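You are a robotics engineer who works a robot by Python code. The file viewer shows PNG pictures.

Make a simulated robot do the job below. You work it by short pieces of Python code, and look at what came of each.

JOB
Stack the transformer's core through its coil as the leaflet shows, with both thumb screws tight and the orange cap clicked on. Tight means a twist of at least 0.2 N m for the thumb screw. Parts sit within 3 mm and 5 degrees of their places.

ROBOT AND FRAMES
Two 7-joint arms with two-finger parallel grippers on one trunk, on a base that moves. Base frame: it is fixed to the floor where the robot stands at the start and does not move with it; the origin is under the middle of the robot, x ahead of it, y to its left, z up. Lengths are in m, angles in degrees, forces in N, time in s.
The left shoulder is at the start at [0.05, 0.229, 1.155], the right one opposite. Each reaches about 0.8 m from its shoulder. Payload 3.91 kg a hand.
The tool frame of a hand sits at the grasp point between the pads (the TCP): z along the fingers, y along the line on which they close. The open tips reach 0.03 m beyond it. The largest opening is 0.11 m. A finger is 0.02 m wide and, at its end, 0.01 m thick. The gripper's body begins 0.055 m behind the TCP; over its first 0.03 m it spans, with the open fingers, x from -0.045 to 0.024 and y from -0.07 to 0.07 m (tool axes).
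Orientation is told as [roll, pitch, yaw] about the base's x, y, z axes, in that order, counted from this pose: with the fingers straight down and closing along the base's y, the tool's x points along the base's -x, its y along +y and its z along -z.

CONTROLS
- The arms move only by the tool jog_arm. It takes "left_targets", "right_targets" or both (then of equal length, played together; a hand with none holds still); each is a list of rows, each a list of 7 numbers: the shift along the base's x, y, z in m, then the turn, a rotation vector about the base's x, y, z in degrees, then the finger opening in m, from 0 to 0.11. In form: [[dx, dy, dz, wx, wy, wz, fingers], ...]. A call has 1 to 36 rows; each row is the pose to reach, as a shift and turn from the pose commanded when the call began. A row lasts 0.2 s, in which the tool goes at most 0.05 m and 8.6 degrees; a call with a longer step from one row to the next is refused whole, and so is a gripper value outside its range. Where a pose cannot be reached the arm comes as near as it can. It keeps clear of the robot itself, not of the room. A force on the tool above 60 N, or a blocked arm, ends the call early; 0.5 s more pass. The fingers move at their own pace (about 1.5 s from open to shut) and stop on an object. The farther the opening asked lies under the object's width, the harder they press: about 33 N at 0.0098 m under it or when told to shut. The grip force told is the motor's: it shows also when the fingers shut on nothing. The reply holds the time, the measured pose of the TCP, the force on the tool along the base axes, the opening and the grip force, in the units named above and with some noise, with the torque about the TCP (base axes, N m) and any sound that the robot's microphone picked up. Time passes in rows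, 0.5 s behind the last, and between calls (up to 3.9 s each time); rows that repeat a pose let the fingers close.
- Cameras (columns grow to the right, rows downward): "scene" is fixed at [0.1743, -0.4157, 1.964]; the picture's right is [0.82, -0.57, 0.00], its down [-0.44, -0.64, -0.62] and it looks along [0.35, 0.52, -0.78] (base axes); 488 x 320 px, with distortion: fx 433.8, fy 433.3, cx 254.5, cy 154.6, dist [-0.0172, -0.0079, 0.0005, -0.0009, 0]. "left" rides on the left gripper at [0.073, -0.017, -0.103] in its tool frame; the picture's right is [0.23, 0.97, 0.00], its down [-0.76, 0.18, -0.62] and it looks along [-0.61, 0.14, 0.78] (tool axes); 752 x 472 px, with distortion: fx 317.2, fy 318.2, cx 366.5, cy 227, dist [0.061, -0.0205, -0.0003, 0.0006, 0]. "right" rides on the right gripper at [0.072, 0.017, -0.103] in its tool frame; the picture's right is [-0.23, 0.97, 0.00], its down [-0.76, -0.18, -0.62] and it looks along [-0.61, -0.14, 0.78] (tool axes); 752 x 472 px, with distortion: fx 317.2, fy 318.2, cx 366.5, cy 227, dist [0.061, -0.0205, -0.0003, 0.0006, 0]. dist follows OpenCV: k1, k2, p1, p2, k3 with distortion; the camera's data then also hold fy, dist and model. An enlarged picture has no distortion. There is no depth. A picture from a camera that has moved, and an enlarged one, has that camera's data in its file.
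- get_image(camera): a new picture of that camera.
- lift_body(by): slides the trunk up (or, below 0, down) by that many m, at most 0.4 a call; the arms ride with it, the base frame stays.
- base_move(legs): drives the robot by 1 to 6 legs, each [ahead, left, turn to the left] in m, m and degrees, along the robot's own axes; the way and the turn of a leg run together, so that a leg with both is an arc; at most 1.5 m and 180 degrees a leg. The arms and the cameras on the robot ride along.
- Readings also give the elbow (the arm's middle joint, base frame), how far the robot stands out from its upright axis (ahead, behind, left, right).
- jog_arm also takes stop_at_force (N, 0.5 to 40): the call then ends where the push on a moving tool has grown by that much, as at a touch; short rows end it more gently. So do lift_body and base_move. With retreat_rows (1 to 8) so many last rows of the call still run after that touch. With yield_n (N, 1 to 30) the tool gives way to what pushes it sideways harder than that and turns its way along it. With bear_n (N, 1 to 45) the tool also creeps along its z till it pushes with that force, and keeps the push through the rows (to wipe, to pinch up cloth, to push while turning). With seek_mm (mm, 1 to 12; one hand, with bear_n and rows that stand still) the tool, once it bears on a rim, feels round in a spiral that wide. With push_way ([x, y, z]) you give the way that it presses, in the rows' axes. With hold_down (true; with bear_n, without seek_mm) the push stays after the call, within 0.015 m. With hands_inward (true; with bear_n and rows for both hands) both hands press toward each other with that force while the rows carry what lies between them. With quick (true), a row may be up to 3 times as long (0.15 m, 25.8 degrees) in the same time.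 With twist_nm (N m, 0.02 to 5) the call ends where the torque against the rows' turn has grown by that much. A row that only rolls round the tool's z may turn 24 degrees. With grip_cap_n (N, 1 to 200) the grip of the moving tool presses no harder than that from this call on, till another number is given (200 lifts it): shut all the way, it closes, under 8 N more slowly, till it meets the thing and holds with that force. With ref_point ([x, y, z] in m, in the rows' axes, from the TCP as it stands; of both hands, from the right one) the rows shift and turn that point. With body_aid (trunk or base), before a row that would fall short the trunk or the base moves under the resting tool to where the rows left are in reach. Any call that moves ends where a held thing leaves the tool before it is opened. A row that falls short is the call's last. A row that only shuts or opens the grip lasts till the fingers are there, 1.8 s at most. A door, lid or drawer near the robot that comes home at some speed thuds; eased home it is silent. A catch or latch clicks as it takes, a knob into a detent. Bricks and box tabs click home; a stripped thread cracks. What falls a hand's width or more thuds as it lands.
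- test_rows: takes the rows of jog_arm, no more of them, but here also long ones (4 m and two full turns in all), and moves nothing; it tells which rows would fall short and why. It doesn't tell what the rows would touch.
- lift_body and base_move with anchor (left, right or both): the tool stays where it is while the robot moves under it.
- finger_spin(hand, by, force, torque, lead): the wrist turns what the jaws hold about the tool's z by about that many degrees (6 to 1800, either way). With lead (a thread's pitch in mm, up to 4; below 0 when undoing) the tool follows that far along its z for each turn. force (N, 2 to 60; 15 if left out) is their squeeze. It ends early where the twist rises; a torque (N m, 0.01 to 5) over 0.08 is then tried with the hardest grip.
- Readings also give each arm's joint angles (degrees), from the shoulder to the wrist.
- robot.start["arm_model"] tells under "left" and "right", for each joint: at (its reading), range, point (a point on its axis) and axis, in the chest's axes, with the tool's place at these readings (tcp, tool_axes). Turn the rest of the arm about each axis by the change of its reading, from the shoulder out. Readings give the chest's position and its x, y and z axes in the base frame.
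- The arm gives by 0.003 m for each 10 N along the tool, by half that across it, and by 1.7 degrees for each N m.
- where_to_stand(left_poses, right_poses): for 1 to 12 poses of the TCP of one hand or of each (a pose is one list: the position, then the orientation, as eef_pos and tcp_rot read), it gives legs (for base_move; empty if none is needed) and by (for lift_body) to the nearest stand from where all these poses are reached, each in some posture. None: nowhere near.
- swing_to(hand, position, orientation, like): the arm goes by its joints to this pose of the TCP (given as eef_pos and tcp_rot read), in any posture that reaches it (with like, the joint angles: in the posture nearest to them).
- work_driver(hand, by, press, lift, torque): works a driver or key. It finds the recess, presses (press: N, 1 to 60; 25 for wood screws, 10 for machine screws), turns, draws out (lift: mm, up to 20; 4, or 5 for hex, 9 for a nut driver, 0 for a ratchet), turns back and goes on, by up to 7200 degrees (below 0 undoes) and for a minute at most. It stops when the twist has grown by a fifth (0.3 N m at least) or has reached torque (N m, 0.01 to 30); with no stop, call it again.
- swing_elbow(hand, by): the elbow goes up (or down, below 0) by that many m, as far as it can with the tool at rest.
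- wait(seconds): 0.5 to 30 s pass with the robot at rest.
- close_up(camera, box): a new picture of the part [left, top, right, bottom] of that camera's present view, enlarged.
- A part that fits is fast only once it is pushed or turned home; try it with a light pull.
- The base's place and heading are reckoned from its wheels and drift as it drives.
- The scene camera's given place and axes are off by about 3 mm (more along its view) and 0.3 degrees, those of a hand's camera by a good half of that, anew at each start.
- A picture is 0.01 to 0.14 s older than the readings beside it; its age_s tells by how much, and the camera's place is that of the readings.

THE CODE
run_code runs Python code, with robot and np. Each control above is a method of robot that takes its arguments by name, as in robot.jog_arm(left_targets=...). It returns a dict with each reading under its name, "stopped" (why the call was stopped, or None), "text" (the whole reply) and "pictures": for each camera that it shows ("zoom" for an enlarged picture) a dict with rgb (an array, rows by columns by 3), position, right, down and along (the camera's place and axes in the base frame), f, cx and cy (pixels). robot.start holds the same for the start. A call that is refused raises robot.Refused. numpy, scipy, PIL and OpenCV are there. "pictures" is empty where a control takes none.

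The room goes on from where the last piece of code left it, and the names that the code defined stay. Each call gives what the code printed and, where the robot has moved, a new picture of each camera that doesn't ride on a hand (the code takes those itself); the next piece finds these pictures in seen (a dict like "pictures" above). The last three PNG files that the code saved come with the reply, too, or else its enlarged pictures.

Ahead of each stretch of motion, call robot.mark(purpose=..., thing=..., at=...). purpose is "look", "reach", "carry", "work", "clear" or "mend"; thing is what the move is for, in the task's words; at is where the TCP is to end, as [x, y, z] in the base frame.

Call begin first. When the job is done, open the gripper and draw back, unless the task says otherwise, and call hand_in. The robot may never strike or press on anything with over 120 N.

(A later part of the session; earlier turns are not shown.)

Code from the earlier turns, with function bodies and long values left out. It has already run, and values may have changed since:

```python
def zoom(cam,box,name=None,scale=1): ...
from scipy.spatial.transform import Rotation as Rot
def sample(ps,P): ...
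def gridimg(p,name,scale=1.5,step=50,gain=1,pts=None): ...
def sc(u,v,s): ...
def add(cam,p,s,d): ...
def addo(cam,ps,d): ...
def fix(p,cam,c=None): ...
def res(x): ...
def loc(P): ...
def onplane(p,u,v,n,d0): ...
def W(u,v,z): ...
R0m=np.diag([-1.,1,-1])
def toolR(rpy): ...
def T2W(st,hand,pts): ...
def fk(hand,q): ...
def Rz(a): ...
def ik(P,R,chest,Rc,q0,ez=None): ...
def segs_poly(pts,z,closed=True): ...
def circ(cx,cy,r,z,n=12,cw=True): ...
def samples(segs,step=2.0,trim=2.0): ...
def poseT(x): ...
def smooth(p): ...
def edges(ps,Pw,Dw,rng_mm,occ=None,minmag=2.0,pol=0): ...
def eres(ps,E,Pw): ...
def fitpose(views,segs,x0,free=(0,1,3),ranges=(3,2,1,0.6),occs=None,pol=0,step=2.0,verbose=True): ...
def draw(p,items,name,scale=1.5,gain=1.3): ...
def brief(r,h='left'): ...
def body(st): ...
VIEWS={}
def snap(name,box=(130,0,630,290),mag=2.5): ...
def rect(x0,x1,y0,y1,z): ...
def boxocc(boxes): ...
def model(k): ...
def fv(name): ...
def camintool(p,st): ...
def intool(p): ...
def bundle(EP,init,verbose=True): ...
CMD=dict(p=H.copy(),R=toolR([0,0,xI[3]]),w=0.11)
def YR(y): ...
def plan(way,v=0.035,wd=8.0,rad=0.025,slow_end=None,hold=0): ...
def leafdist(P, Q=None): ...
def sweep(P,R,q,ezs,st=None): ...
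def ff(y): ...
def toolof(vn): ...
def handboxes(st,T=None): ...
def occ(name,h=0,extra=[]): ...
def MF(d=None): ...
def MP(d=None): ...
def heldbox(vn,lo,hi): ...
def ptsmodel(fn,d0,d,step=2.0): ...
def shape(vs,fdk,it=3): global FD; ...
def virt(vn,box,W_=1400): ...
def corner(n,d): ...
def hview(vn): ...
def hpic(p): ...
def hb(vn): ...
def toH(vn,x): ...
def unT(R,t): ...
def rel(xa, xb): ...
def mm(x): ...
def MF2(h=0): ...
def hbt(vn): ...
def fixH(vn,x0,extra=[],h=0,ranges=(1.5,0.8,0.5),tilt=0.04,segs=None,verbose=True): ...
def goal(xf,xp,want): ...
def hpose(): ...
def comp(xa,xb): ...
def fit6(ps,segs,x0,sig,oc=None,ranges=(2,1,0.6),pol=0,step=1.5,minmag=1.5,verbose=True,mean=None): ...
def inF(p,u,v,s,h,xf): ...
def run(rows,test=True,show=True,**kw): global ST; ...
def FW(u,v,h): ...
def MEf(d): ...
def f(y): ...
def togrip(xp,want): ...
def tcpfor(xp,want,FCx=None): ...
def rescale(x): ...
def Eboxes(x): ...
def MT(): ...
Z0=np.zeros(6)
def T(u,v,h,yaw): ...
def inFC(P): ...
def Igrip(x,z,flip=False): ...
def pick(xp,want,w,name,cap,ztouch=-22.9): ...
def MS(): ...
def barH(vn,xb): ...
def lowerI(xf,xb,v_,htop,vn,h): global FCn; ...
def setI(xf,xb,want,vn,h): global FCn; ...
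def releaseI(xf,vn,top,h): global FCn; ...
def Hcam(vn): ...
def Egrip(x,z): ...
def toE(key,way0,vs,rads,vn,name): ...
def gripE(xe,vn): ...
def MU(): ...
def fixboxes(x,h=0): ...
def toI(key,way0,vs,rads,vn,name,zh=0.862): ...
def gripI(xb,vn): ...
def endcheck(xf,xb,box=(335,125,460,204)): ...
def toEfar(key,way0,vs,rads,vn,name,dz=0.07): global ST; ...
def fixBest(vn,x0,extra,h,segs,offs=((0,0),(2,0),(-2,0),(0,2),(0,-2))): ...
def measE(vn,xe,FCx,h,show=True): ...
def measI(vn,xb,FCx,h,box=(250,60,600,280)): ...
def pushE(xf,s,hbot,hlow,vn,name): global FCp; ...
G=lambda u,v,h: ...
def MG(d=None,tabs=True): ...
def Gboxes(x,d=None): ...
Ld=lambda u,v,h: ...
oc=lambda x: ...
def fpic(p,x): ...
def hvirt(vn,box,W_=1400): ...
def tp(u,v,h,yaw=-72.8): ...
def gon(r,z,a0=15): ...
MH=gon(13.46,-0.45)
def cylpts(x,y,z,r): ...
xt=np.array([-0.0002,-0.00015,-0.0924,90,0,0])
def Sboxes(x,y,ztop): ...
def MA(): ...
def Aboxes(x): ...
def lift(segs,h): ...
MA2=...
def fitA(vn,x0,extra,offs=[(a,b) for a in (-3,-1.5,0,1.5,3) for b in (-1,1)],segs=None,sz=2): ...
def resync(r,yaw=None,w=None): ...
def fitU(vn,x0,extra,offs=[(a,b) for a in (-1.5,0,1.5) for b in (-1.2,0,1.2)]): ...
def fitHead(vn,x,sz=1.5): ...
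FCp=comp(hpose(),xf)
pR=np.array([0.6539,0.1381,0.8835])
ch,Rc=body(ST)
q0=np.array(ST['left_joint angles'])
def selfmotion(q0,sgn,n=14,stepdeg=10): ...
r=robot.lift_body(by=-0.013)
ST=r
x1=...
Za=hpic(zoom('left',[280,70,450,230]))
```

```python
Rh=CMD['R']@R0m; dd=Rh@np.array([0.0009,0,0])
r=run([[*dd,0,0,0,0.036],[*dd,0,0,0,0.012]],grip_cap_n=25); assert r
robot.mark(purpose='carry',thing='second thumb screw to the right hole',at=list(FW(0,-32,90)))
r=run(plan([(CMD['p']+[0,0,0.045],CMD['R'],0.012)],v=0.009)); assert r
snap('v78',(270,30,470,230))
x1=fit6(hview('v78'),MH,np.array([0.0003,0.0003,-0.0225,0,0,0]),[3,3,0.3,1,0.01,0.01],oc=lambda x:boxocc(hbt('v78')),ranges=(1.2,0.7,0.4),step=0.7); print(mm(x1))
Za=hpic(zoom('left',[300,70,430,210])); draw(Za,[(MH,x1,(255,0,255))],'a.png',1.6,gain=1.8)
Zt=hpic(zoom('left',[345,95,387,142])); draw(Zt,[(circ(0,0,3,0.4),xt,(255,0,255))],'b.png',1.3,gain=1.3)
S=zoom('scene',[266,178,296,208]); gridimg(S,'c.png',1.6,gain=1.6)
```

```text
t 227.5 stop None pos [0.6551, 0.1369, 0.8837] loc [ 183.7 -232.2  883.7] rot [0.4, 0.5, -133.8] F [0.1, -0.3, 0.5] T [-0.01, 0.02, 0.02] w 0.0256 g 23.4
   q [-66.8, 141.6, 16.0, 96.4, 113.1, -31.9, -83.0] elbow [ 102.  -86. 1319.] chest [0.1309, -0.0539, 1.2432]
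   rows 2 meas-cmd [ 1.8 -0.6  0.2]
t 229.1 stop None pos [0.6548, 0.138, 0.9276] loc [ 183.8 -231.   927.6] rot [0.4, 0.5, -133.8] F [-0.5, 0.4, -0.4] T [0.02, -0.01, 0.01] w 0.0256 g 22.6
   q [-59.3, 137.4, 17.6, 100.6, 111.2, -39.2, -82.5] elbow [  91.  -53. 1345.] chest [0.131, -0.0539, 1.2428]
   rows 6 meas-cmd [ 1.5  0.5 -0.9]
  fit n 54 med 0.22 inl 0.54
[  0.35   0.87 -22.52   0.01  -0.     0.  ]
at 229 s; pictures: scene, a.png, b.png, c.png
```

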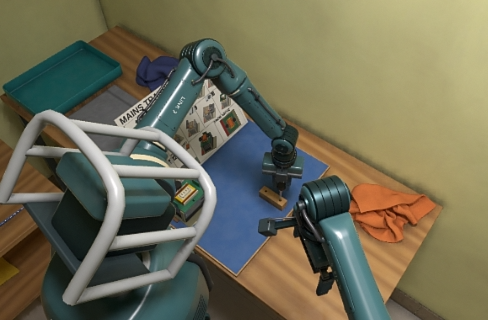

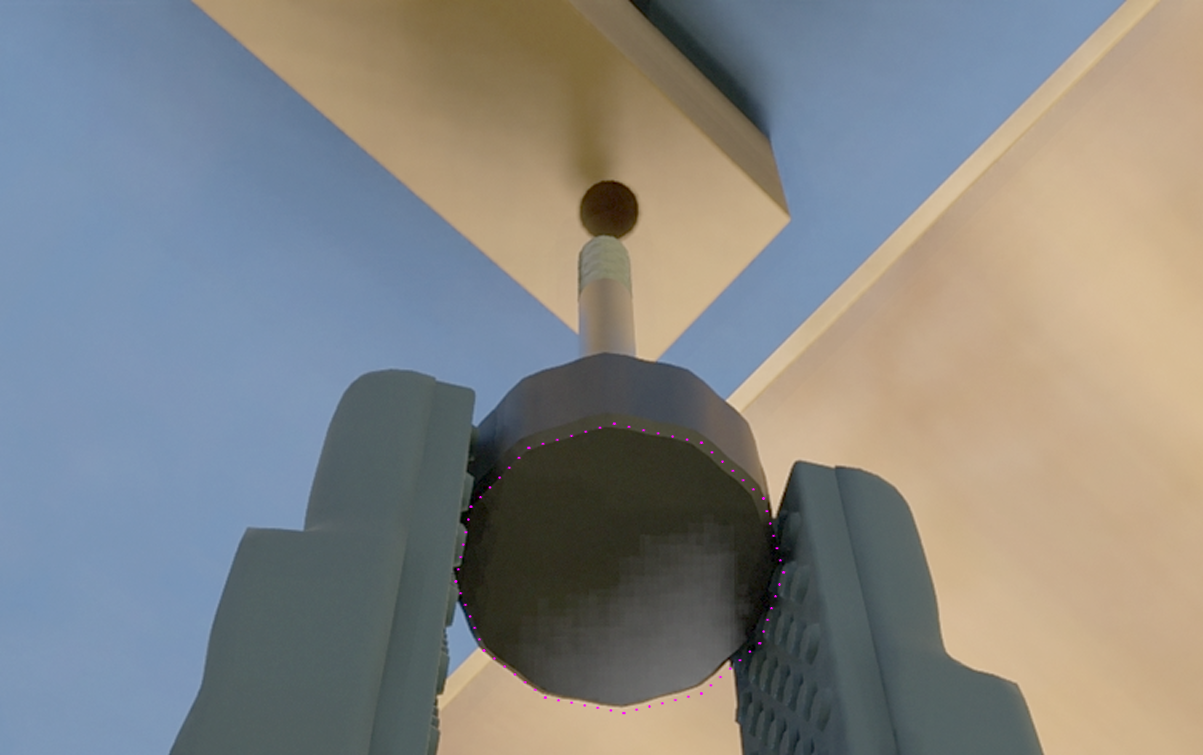

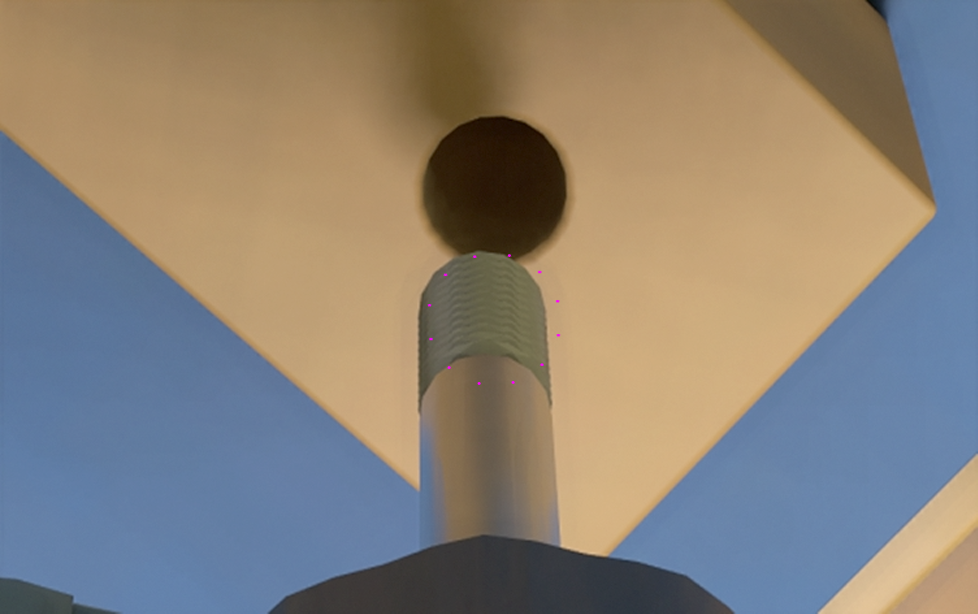

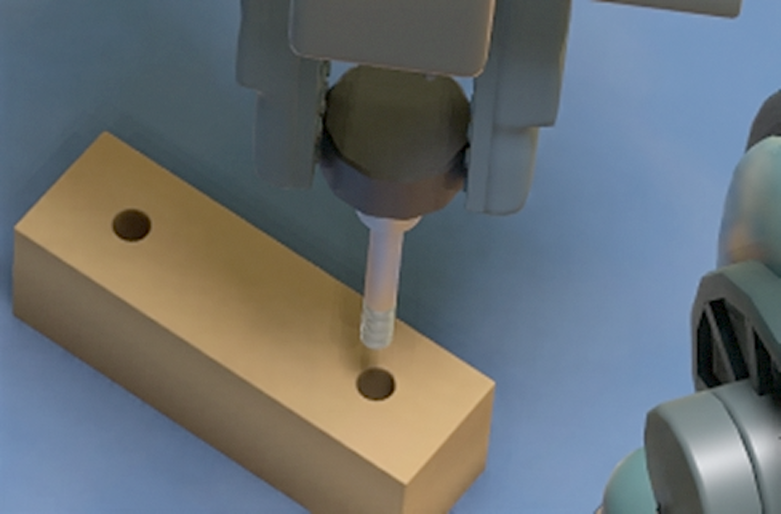

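```python
xt2=np.array([-0.00025,-0.0005,-0.0928,150,0,0])
pT,yT=tcpfor(xt2,(0,-32,41,0),FCp); print(inFC(pT),yT)
way=[(pT+Ld(40,-45,14),yT,0.012),(pT+Ld(1,-1,10),yT,0.012),(pT,yT,0.012)]
rows=plan(way,v=[0.035,0.02,0.006],rad=[0.03,0.005])
last=rows[-1]
print(robot.test_rows(left_targets=rows+[[last[0],last[1],last[2]-k*0.01,*last[3:]] for k in range(1,6)])['text'])
```

```text
[ -0.1 -31.6 135.2] -132.77578278121985
every row is in reach
at 229 s; pictures: scene
```

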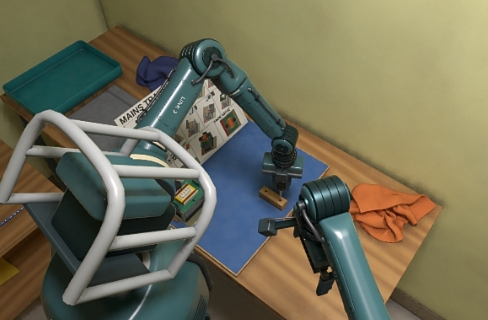

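```python
robot.mark(purpose='carry',thing='second thumb screw to the right hole',at=list(pT-[0,0,0.043]))
r=run(rows); assert r
snap('v79',(190,0,570,280))
x0=rel(hpose(),FCp); x0[4:]=0
def headbox(x,s,h=67.5): 
    T=poseT(comp(x,np.array([0,0.032*s,h/1000,0,0,0]))); return [(T,(-13.8,-13.8,-12.8),(13.8,13.8,0.5)),(T,(-6.3,-6.3,-33),(6.3,6.3,-12))]
xf=fitA('v79',x0,Sboxes(-0.2,0.2,-22.6)+headbox(x0,1),offs=[(a,b) for a in (-2,0,2) for b in (-2,0,2)],segs=MA2+MT()[:6]); print('tip in fixture',mm(rel(xf,xt2)))
Za=hpic(zoom('left',[240,50,500,250])); draw(Za,[(MA2+MT()[:6],xf,(0,255,255)),(circ(0,0,3,0.4),xt2,(255,0,255))],'a.png',1.9,gain=1.3)
Zt=hpic(zoom('left',[345,95,387,142])); draw(Zt,[(MA2,xf,(0,255,255)),(circ(0,0,3,0.4),xt2,(255,0,255))],'b.png',1.3,gain=1.3)
```

```text
t 231.9 stop None pos [0.4264, 0.2736, 0.9473] loc [  6.5 -33.2 947.3] rot [0.4, 0.3, -132.4] F [-0.4, -0.6, -0.2] T [-0.03, 0.03, -0.03] w 0.0256 g 22.3
   q [-10.2, 128.5, -49.8, 141.8, 63.2, -23.5, -60.0] elbow [ -15.   79. 1415.] chest [0.1315, -0.0529, 1.2394]
   rows 12 meas-cmd [ 0.3  0.3 -1.5]
   [(197, [-15.15, -28.54, -132.89, 149.82]), (168, [-15.3, -29.16, -133.61, 150.24]), (167, [-14.46, -28.91, -134.2, 149.71]), (166, [-14.46, -28.92, -134.19, 149.71])]
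tip in fixture [  1.21 -31.71  40.1    0.18  -0.02  -0.01]
at 232 s; pictures: scene, a.png, b.png
```

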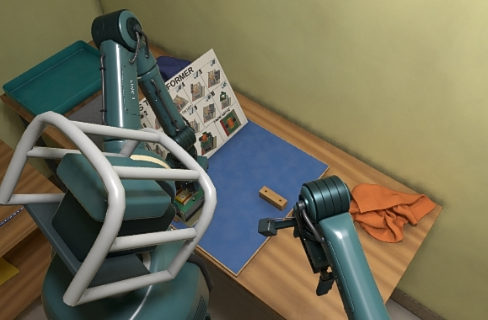

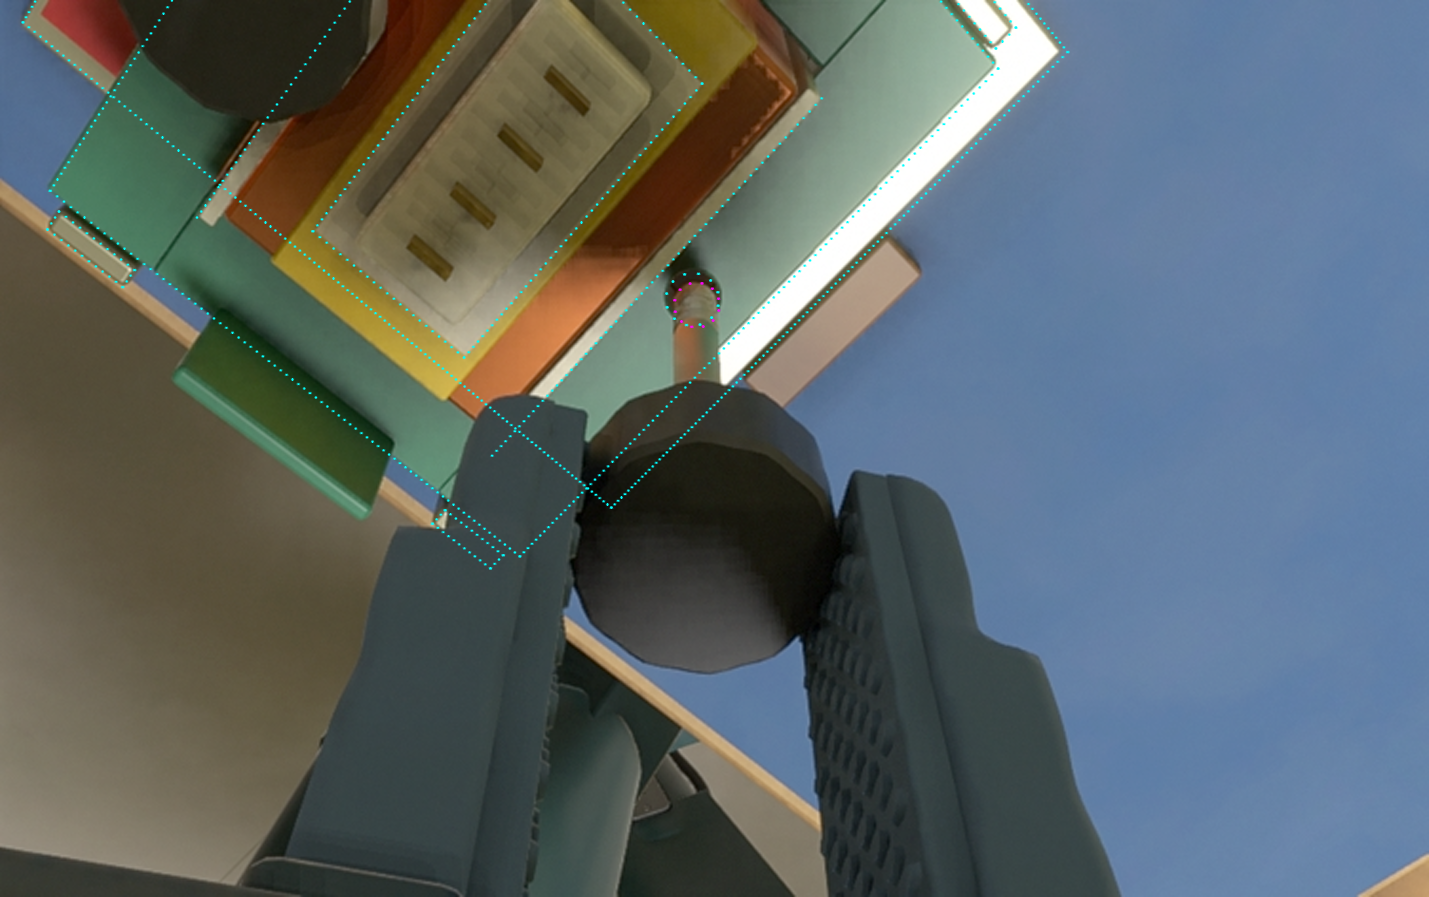

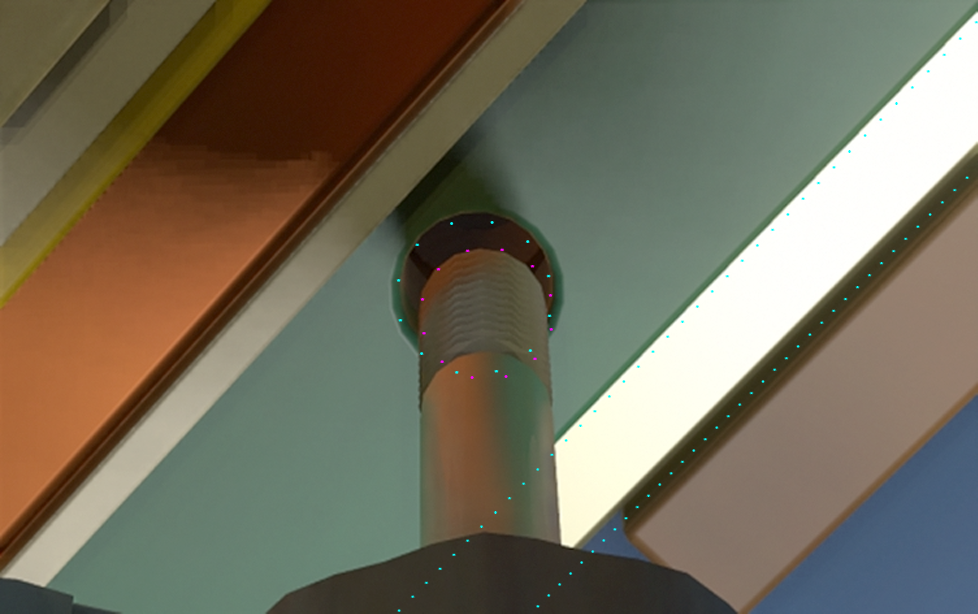

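```python
FCp=comp(hpose(),xf)
pa=CMD['p'].copy(); Ra=CMD['R']; du,dv=-0.9,-0.25
r=run(plan([(pa+Ld(du,dv,-2.5),Ra,0.012),(pa+Ld(du,dv,-10),Ra,0.012),(pa+Ld(du,dv,-36),Ra,0.012),(pa+Ld(du,dv,-43),Ra,0.012)],v=[0.0015,0.002,0.004,0.002],rad=0),stop_at_force=5)
print('sunk',(pa-CMD['p'])[2]*1000)
snap('v80',(190,0,570,280))
x0=rel(hpose(),FCp); x0[4:]=0
xf=fitA('v80',x0,Sboxes(-0.2,0.2,-22.6)+headbox(x0,1),offs=[(-1,0),(0,0),(1,0),(0,1),(0,-1)],segs=MA2+MT()[:6]); print('tip in fixture',mm(rel(xf,xt2)),'tcp',mm(rel(xf,Z0)))
Za=hpic(zoom('left',[240,50,500,250])); draw(Za,[(MA2+MT()[:6],xf,(0,255,255)),(MH,np.array([-0.0003,0.0003,-0.0227,0,0,0]),(255,0,255))],'a.png',1.9,gain=1.6)
```

```text
t 235.6 stop None pos [0.4257, 0.2712, 0.9053] loc [  5.1 -35.3 905.3] rot [0.4, 0.3, -132.3] F [-0.1, -0.9, 1.3] T [-0.04, -0.07, -0.04] w 0.0256 g 23.0
   q [-11.3, 116.4, -50.1, 137.6, 53.1, -30.4, -55.1] elbow [  -3.  111. 1357.] chest [0.1313, -0.053, 1.2394]
   rows 17 meas-cmd [ 0.4 -1.6 -0.5]
sunk 43.000000000000036
   [(160, [-15.67, -28.41, -90.63, 149.47]), (154, [-16.51, -27.98, -89.27, 149.5]), (153, [-15.52, -28.52, -91.33, 149.81]), (153, [-15.52, -28.52, -91.32, 149.8])]
tip in fixture [  0.89 -31.87  -2.17   0.53  -0.    -0.  ] tcp [   0.92  -32.43   90.63 -149.47    0.      0.  ]
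at 236 s; pictures: scene, a.png
```

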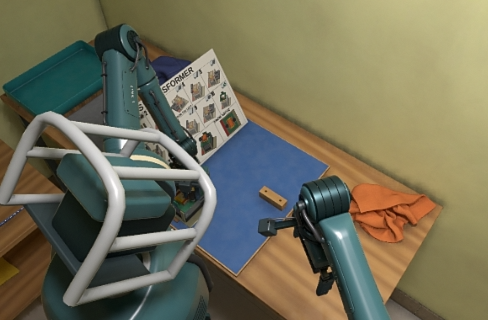

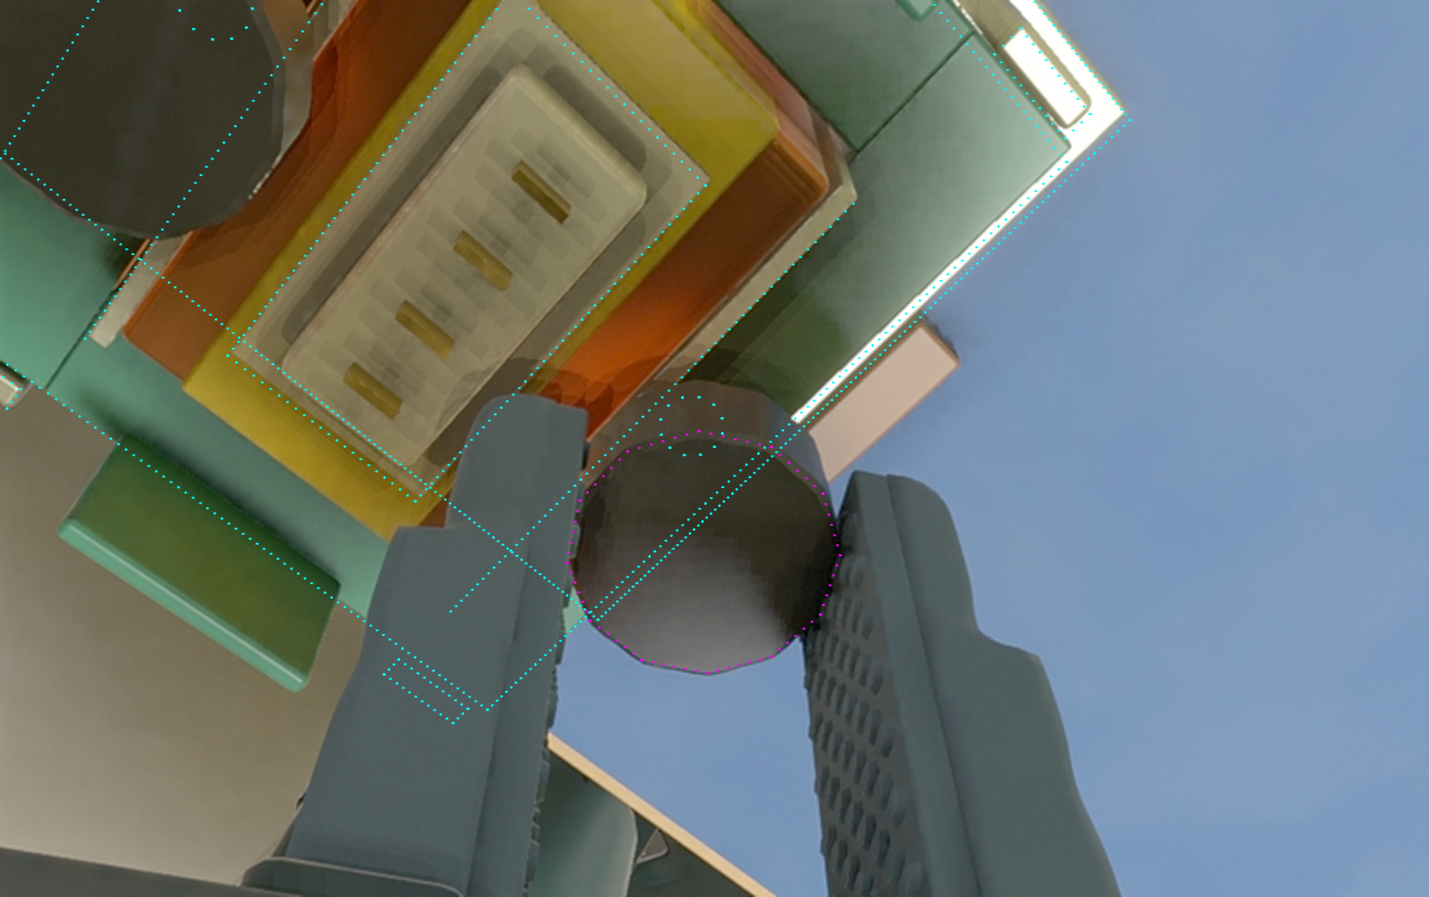

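```python
FCp=comp(hpose(),xf)
robot.mark(purpose='work',thing='screw the right thumb screw down tight',at=list(CMD['p']-[0,0,0.002]))
r=robot.finger_spin(hand='left',by=1800,force=15,torque=0.3,lead=0.5); ST=r
print('\n'.join(l for l in r['text'].split('\n') if not l.startswith(('right_','stands','chest axes','robot x'))))
snap('v81',(190,0,570,280))
Za=hpic(zoom('left',[240,50,500,250])); gridimg(Za,'a.png',1.9,gain=1.6)
```

```text
time: 297.2
left_eef_pos: [0.4268, 0.2732, 0.9025]
left_tcp_rot: [-1.7, 0.1, -7.2]
left_contact_force: [-0.5, 0.2, -0.3]
left_mean force: [-0.32, -0.51, 0.14]
left_torque: [0.01, 0.0, 0.01]
left_gripper_width: 0.0399
left_gripper_force: 0.1
left_joint angles: [-52.7, 146.9, -36.6, 136.0, -45.2, -19.0, -172.2]
left_elbow: [0.5077, 0.253, 1.3802]
trunk travel left (down, up): [-0.459, 0.044]
chest position: [0.1315, -0.0529, 1.2396]
fingers rolled: 701.0
strokes: 9
at 297 s; pictures: scene, a.png
```

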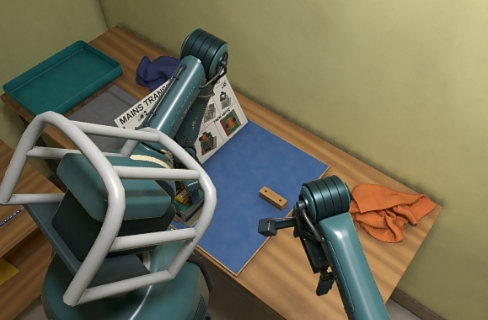

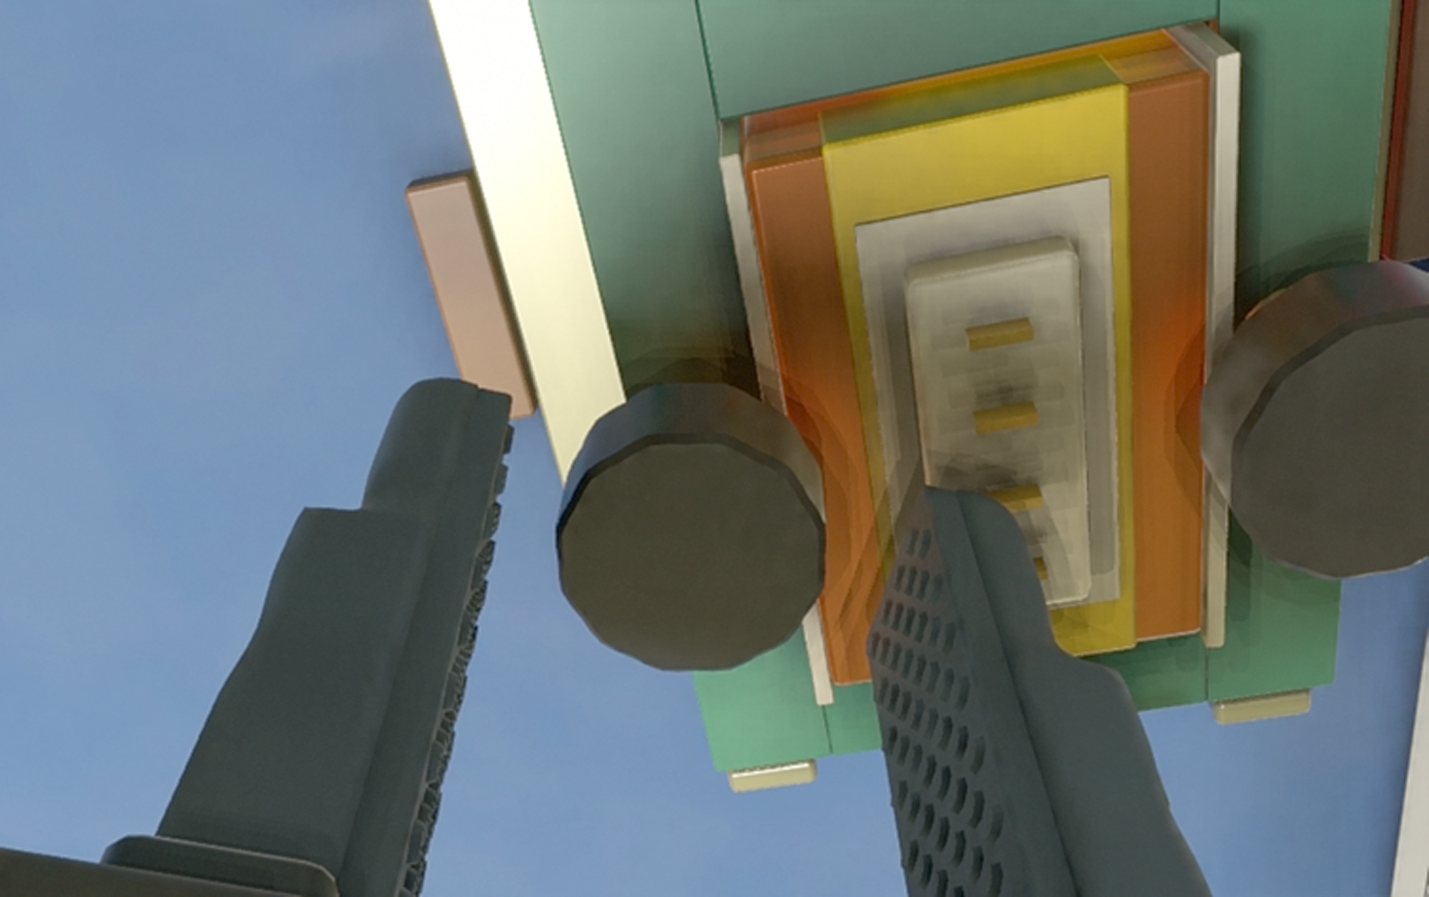

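```python
pc=CMD['p'].copy()
xh=np.r_[ST['left_eef_pos'],ST['left_tcp_rot'][2],ST['left_tcp_rot'][0],ST['left_tcp_rot'][1]]
x0=rel(xh,FCp); print(mm(x0), mm(rel(FCp,xh)))
segs=MU()+lift(rect(-48,48,-40,40,0),35.4)
best=None
for dx in (-2,0,2):
  for dy in (-2,0,2):
    xs_=x0.copy(); xs_[:2]+=np.array([dx,dy])/1000
    oc=lambda x:boxocc(hbt('v81')+fixboxes(x,35.2)+Gboxes(comp(x,np.array([0,0,0.0354,0,0,0])))+headbox(x,1)+headbox(x,-1,66))
    x=fit6(hview('v81'),segs,xs_,[5,5,3,2,0.5,0.5],oc=oc,ranges=(1.5,0.8,0.5),verbose=False)
    P,D=samples(segs,1.5); R,t=poseT(x); E=edges(hview('v81'),P@R.T+t,D@R.T,0.5,oc(x),minmag=1.5); n=(np.abs(eres(hview('v81'),E,P@R.T+t))<0.15).sum()
    if best is None or n>best[0]: best=(n,x)
xf=best[1]; print(best[0],'tcp',mm(rel(xf,Z0)))
def headH(vn,xf,s,h0):
    out=[]
    for h_ in (h0-1.5,h0,h0+1.5):
      for a in (0,10,20):
        x_=comp(xf,np.array([0,0.032*s,h_/1000,a,0,0]))
        y=fit6(hview(vn),MH,x_,[1,1,1,10,0.01,0.01],oc=lambda x:boxocc(hbt(vn)),ranges=(0.8,0.5,0.3),step=0.7,verbose=False)
        P,D=samples(MH,0.7); R,t=poseT(y); E=edges(hview(vn),P@R.T+t,D@R.T,0.4,boxocc(hbt(vn)),minmag=1.5); n=(np.abs(eres(hview(vn),E,P@R.T+t))<0.12).sum() if len(E) else 0
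        out.append((n,y))
    out.sort(key=lambda a:-a[0]); n,y=out[0]
    c=rel(xf,y)[:3]; o=rel(xf,np.r_[hview(vn)[0]['position'],0,0,0])[:3]; w=c-o; tg=np.array([0,0.032*s]); k=((tg-o[:2])@w[:2])/(w[:2]@w[:2]); 
    print('  head',s,'inl',n,'free',mm(rel(xf,y))[:4],'on axis',np.round((o+w*k)*1000,2)); return y
yR_=headH('v81',xf,-1,66); yL_=headH('v81',xf,1,67)
draw(Za,[(segs,xf,(0,255,255)),(MH,yR_,(255,0,255)),(MH,yL_,(255,0,255))],'a.png',1.9,gain=1.6)
```

```text
[-15.27  31.25 -86.51  23.88   1.52  -0.78] [  2.47 -32.46  87.37 -23.9   -1.7    0.1 ]
231 tcp [  0.91 -30.8   88.66 -24.41  -1.69  -0.11]
  head -1 inl 58 free [ -0.66 -31.98  67.61  20.5 ] on axis [ -0.04 -32.15  66.46]
  head 1 inl 41 free [-0.63 31.79 68.01  0.13] on axis [-0.1  32.15 67.05]
at 297 s; pictures: a.png
```

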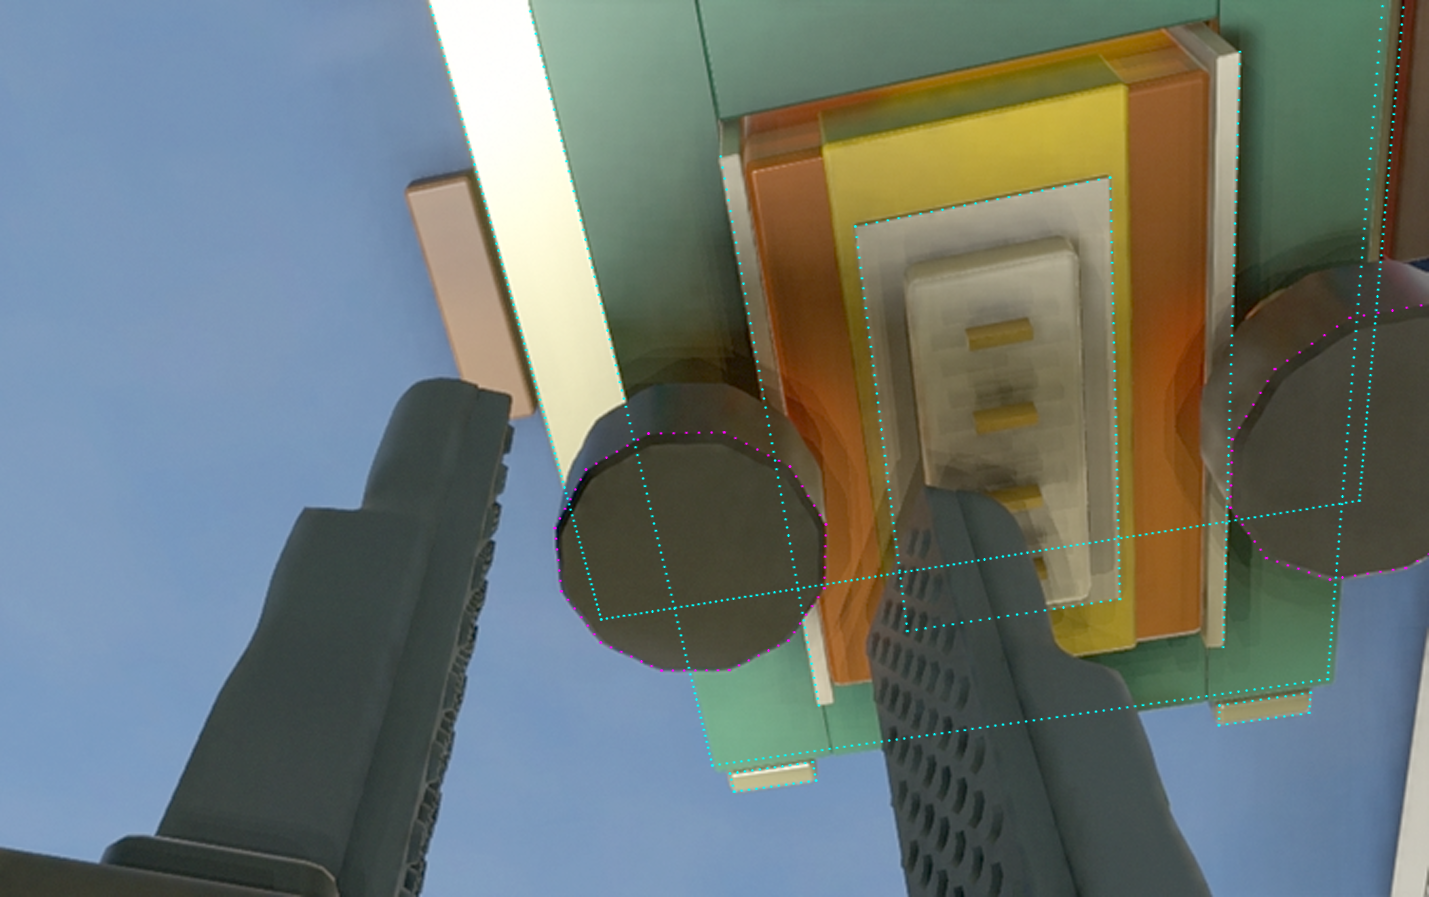

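```python
def rollrows(total,w,dp=(0,0,0),step=22.0,ease=True):
    n=int(np.ceil(abs(total)/step+(1 if ease else 0))); wts=np.ones(n)
    if ease and n>2: wts[0]=wts[-1]=0.5
    s=np.cumsum(wts)/wts.sum()
    return [[*map(float,np.array(dp)*min(1,(i+1)/n)),0,0,float(total*s[i]),w] for i in range(n)]
def show(r):
    print('t',r['time'],'stop',r['stopped'],'pos',r['left_eef_pos'],'rot',r['left_tcp_rot'],'F',r['left_contact_force'],'T',r['left_torque'],'w',r['left_gripper_width'],'g',r['left_gripper_force'])
    print('   q',r['left_joint angles'],'elbow',np.round(loc(r['left_elbow'])*1000),'chest z',r['chest position'][2],[l for l in r['text'].split('\n') if not l.startswith(('time','left_','right_','trunk','robot x','stands','chest','stopped in'))])
rows=rollrows(270,0.034)
for q in rows: q[2]=0.001
print(robot.test_rows(left_targets=rows)['text'])
robot.mark(purpose='work',thing='screw the right thumb screw down tight',at=[0.4256,0.2730,0.9035])
r=robot.jog_arm(left_targets=rows); ST=r; show(r)
```

```text
every row is in reach
t 301.1 stop None pos [0.4276, 0.2733, 0.9036] rot [-1.3, 0.0, -97.5] F [0.8, 0.1, -0.4] T [0.01, 0.03, 0.0] w 0.0341 g 0.1
   q [-8.9, 114.9, -50.5, 136.4, 60.1, -32.8, -27.1] elbow [  -7.  113. 1355.] chest z 1.239 ["left joints allow a turn about the tool's z of: [260.0, -210.0]"]
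at 301 s; pictures: scene
```

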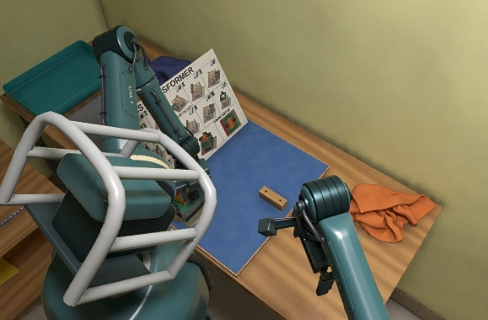

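```python
def measure(vn,hr=66,hl=67,tilt=0.5,heads=(-1,1),box=(190,0,570,280),offs=(-1.5,0,1.5),pic=True):
    snap(vn,box)
    xh=np.r_[ST['left_eef_pos'],ST['left_tcp_rot'][2],ST['left_tcp_rot'][0],ST['left_tcp_rot'][1]]
    x0=rel(xh,FCm); segs=MU()+lift(rect(-48,48,-40,40,0),35.4); P,D=samples(segs,1.5); best=None
    for dx in offs:
      for dy in offs:
        xs_=x0.copy(); xs_[:2]+=np.array([dx,dy])/1000
        oc=lambda x:boxocc(hbt(vn)+fixboxes(x,35.2)+Gboxes(comp(x,np.array([0,0,0.0354,0,0,0])))+headbox(x,1,hl)+headbox(x,-1,hr))
        x=fit6(hview(vn),segs,xs_,[5,5,2,2,tilt,tilt],oc=oc,ranges=(1.5,0.8,0.5),verbose=False)
        R,t=poseT(x); E=edges(hview(vn),P@R.T+t,D@R.T,0.5,oc(x),minmag=1.5); n=(np.abs(eres(hview(vn),E,P@R.T+t))<0.15).sum() if len(E) else 0
        if best is None or n>best[0]: best=(n,x)
    xf=best[1]; print(' fit',best[0],'tcp',mm(rel(xf,Z0)),'(by readings',mm(rel(FCm,xh))[:3],')')
    items=[(segs,xf,(0,255,255))]; hs={}
    for s in heads:
        y=headH(vn,xf,s,hr if s<0 else hl); items.append((MH,y,(255,0,255))); hs[s]=y
    if pic: draw(hpic(zoom('left',[240,50,500,250])),items,'a.png',1.9,gain=1.6)
    return xf,hs
xh=np.r_[VIEWS['v81']['st']['left_eef_pos'],-7.2,-1.7,0.1]; FCm=comp(xh,xf); FCm[4:]=0; print(mm(FCm))
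xf,hs=measure('v82',heads=(-1,))
```

```text
[416.49 302.38 813.89  17.21   0.     0.  ]
 fit 155 tcp [   0.92  -30.92   89.29 -114.87   -1.32   -0.33] (by readings [  2.   -31.07  89.71] )
  head -1 inl 57 free [  0.15 -31.36  67.54  20.07] on axis [ -0.01 -32.    66.39]
at 301 s; pictures: a.png
```

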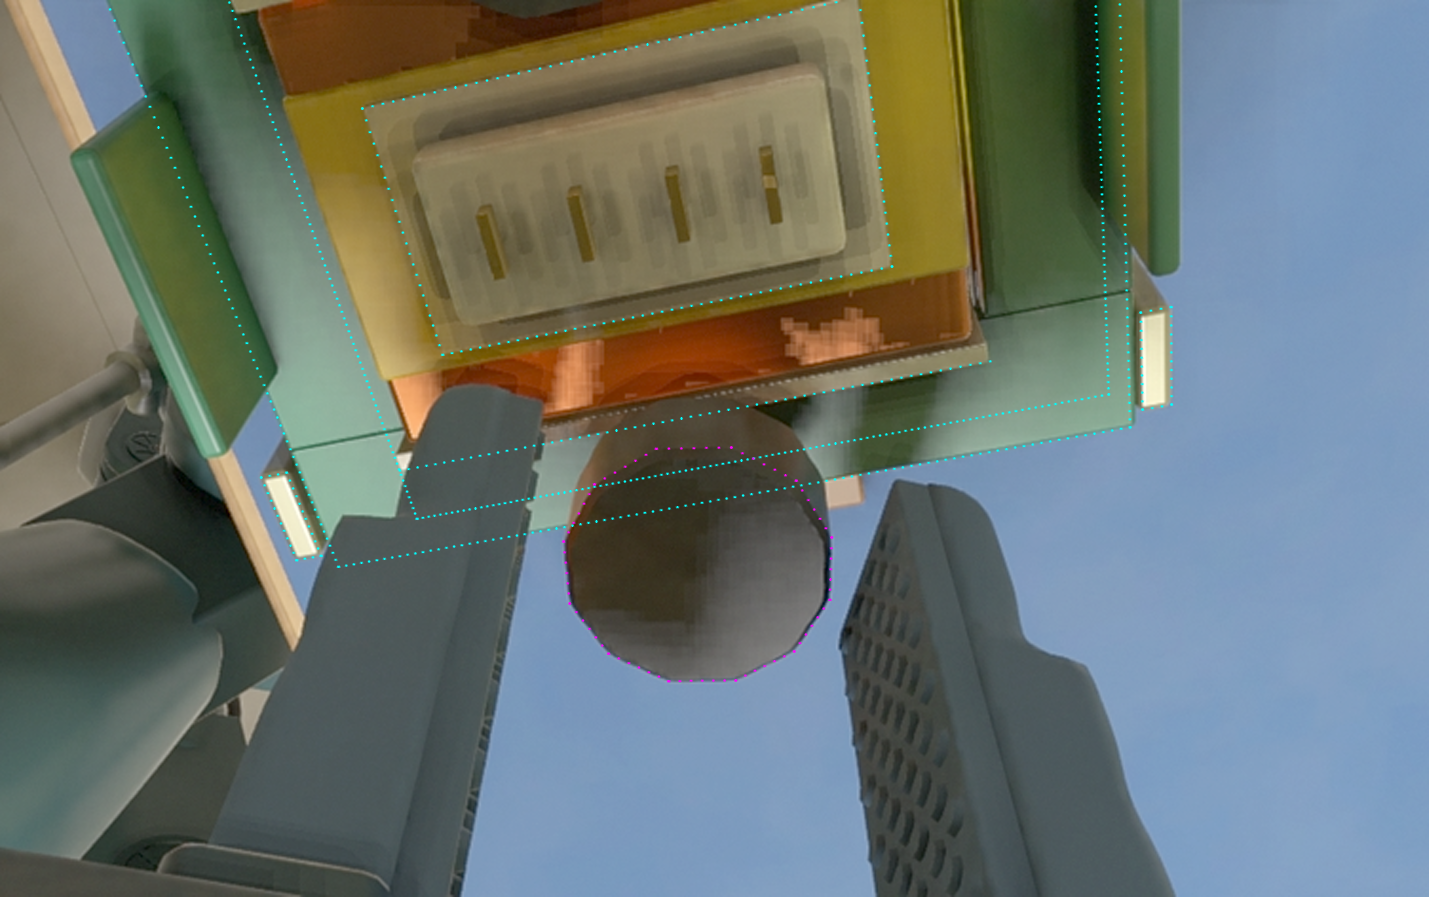

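```python
Rm=Rot.from_euler('xyz',[-1.5,-0.3,-97.5],degrees=True); Rcorr=Rot.from_euler('z',-97.5,degrees=True)*Rm.inv()
dp=Ld(-0.9,-1.1,-0.6)
rows=[[*map(float,dp),*map(float,Rcorr.as_rotvec(degrees=True)),0.034]]
for q in rollrows(165,0.034): rows.append([*map(float,dp),*map(float,(Rot.from_euler('z',q[5],degrees=True)*Rcorr).as_rotvec(degrees=True)),0.034])
print(robot.test_rows(left_targets=rows)['text'])
r=robot.jog_arm(left_targets=rows); ST=r; show(r)
xf,hs=measure('v83',heads=(-1,))
```

```text
every row is in reach
t 303.5 stop None pos [0.4279, 0.2721, 0.9013] rot [0.2, 0.2, 67.5] F [-0.3, -1.0, 0.0] T [0.0, 0.0, -0.04] w 0.0341 g 0.1
   q [21.3, 108.9, -73.9, 136.9, 60.6, -43.1, 129.9] elbow [ -45.  159. 1319.] chest z 1.239 ["left joints allow a turn about the tool's z of: [360.0, -40.0]"]
 fit 202 tcp [ -0.28 -31.34  88.03  50.2   -0.45   0.71] (by readings [  1.94 -32.3   87.41] )
  head -1 inl 50 free [ -0.76 -31.67  67.45  20.1 ] on axis [ -0.74 -31.63  67.36]
at 303 s; pictures: scene, a.png
```

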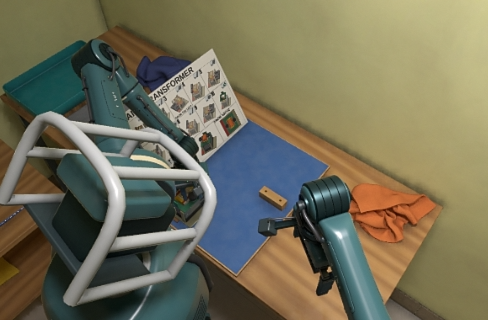

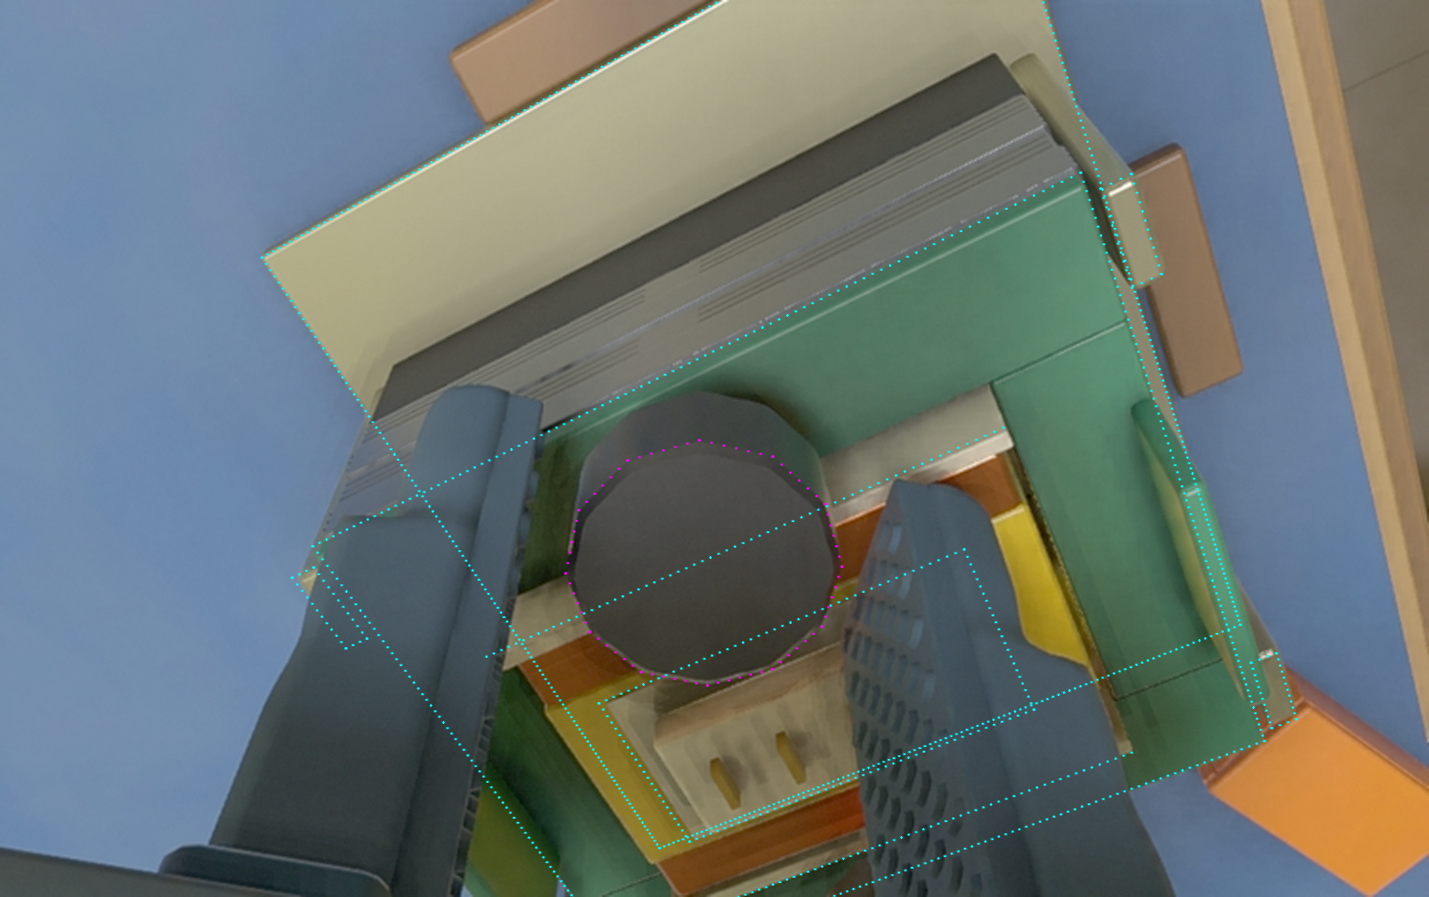

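```python
def stroke(deg=270,cap=15,tw=0.12,lead=0.7):
    global ST
    r=robot.jog_arm(left_targets=[[0,0,0,0,0,0,0.012]],grip_cap_n=cap); y0=r['left_tcp_rot'][2]; print('grip',r['left_gripper_width'],r['left_gripper_force'],'F',r['left_contact_force'],'T',r['left_torque'])
    rows=rollrows(-deg,0.012,dp=(0,0,-lead/1000))
    r=robot.jog_arm(left_targets=rows,twist_nm=tw); ST=r; show(r); return r,y0
def back(deg=270,lead=0.7,w=0.034):
    global ST
    rows=[[0,0,0,0,0,0,w]]+rollrows(deg,w,dp=(0,0,lead/1000))
    r=robot.jog_arm(left_targets=rows); ST=r; show(r); return r
r,y0=stroke()
xf,hs=measure('v84',heads=(-1,))
```

```text
grip 0.0258 16.3 F [0.5, -0.2, -0.7] T [-0.03, 0.02, 0.0]
t 307.7 stop None pos [0.4264, 0.2725, 0.9004] rot [0.2, 0.2, 157.4] F [0.8, 0.8, -0.3] T [0.03, -0.05, 0.04] w 0.0251 g 16.2
   q [-34.5, 128.4, -38.0, 136.8, 30.4, -17.8, -94.0] elbow [  41.   37. 1383.] chest z 1.2399 ["left joints allow a turn about the tool's z of: [150.0, -310.0]"]
 fit 228 tcp [  0.13 -31.64  87.   140.21   0.84   0.36] (by readings [  0.62 -31.48  86.51] )
  head -1 inl 37 free [  0.17 -32.1   65.73  18.84] on axis [ -0.01 -32.02  65.39]
at 308 s; pictures: scene, a.png
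```

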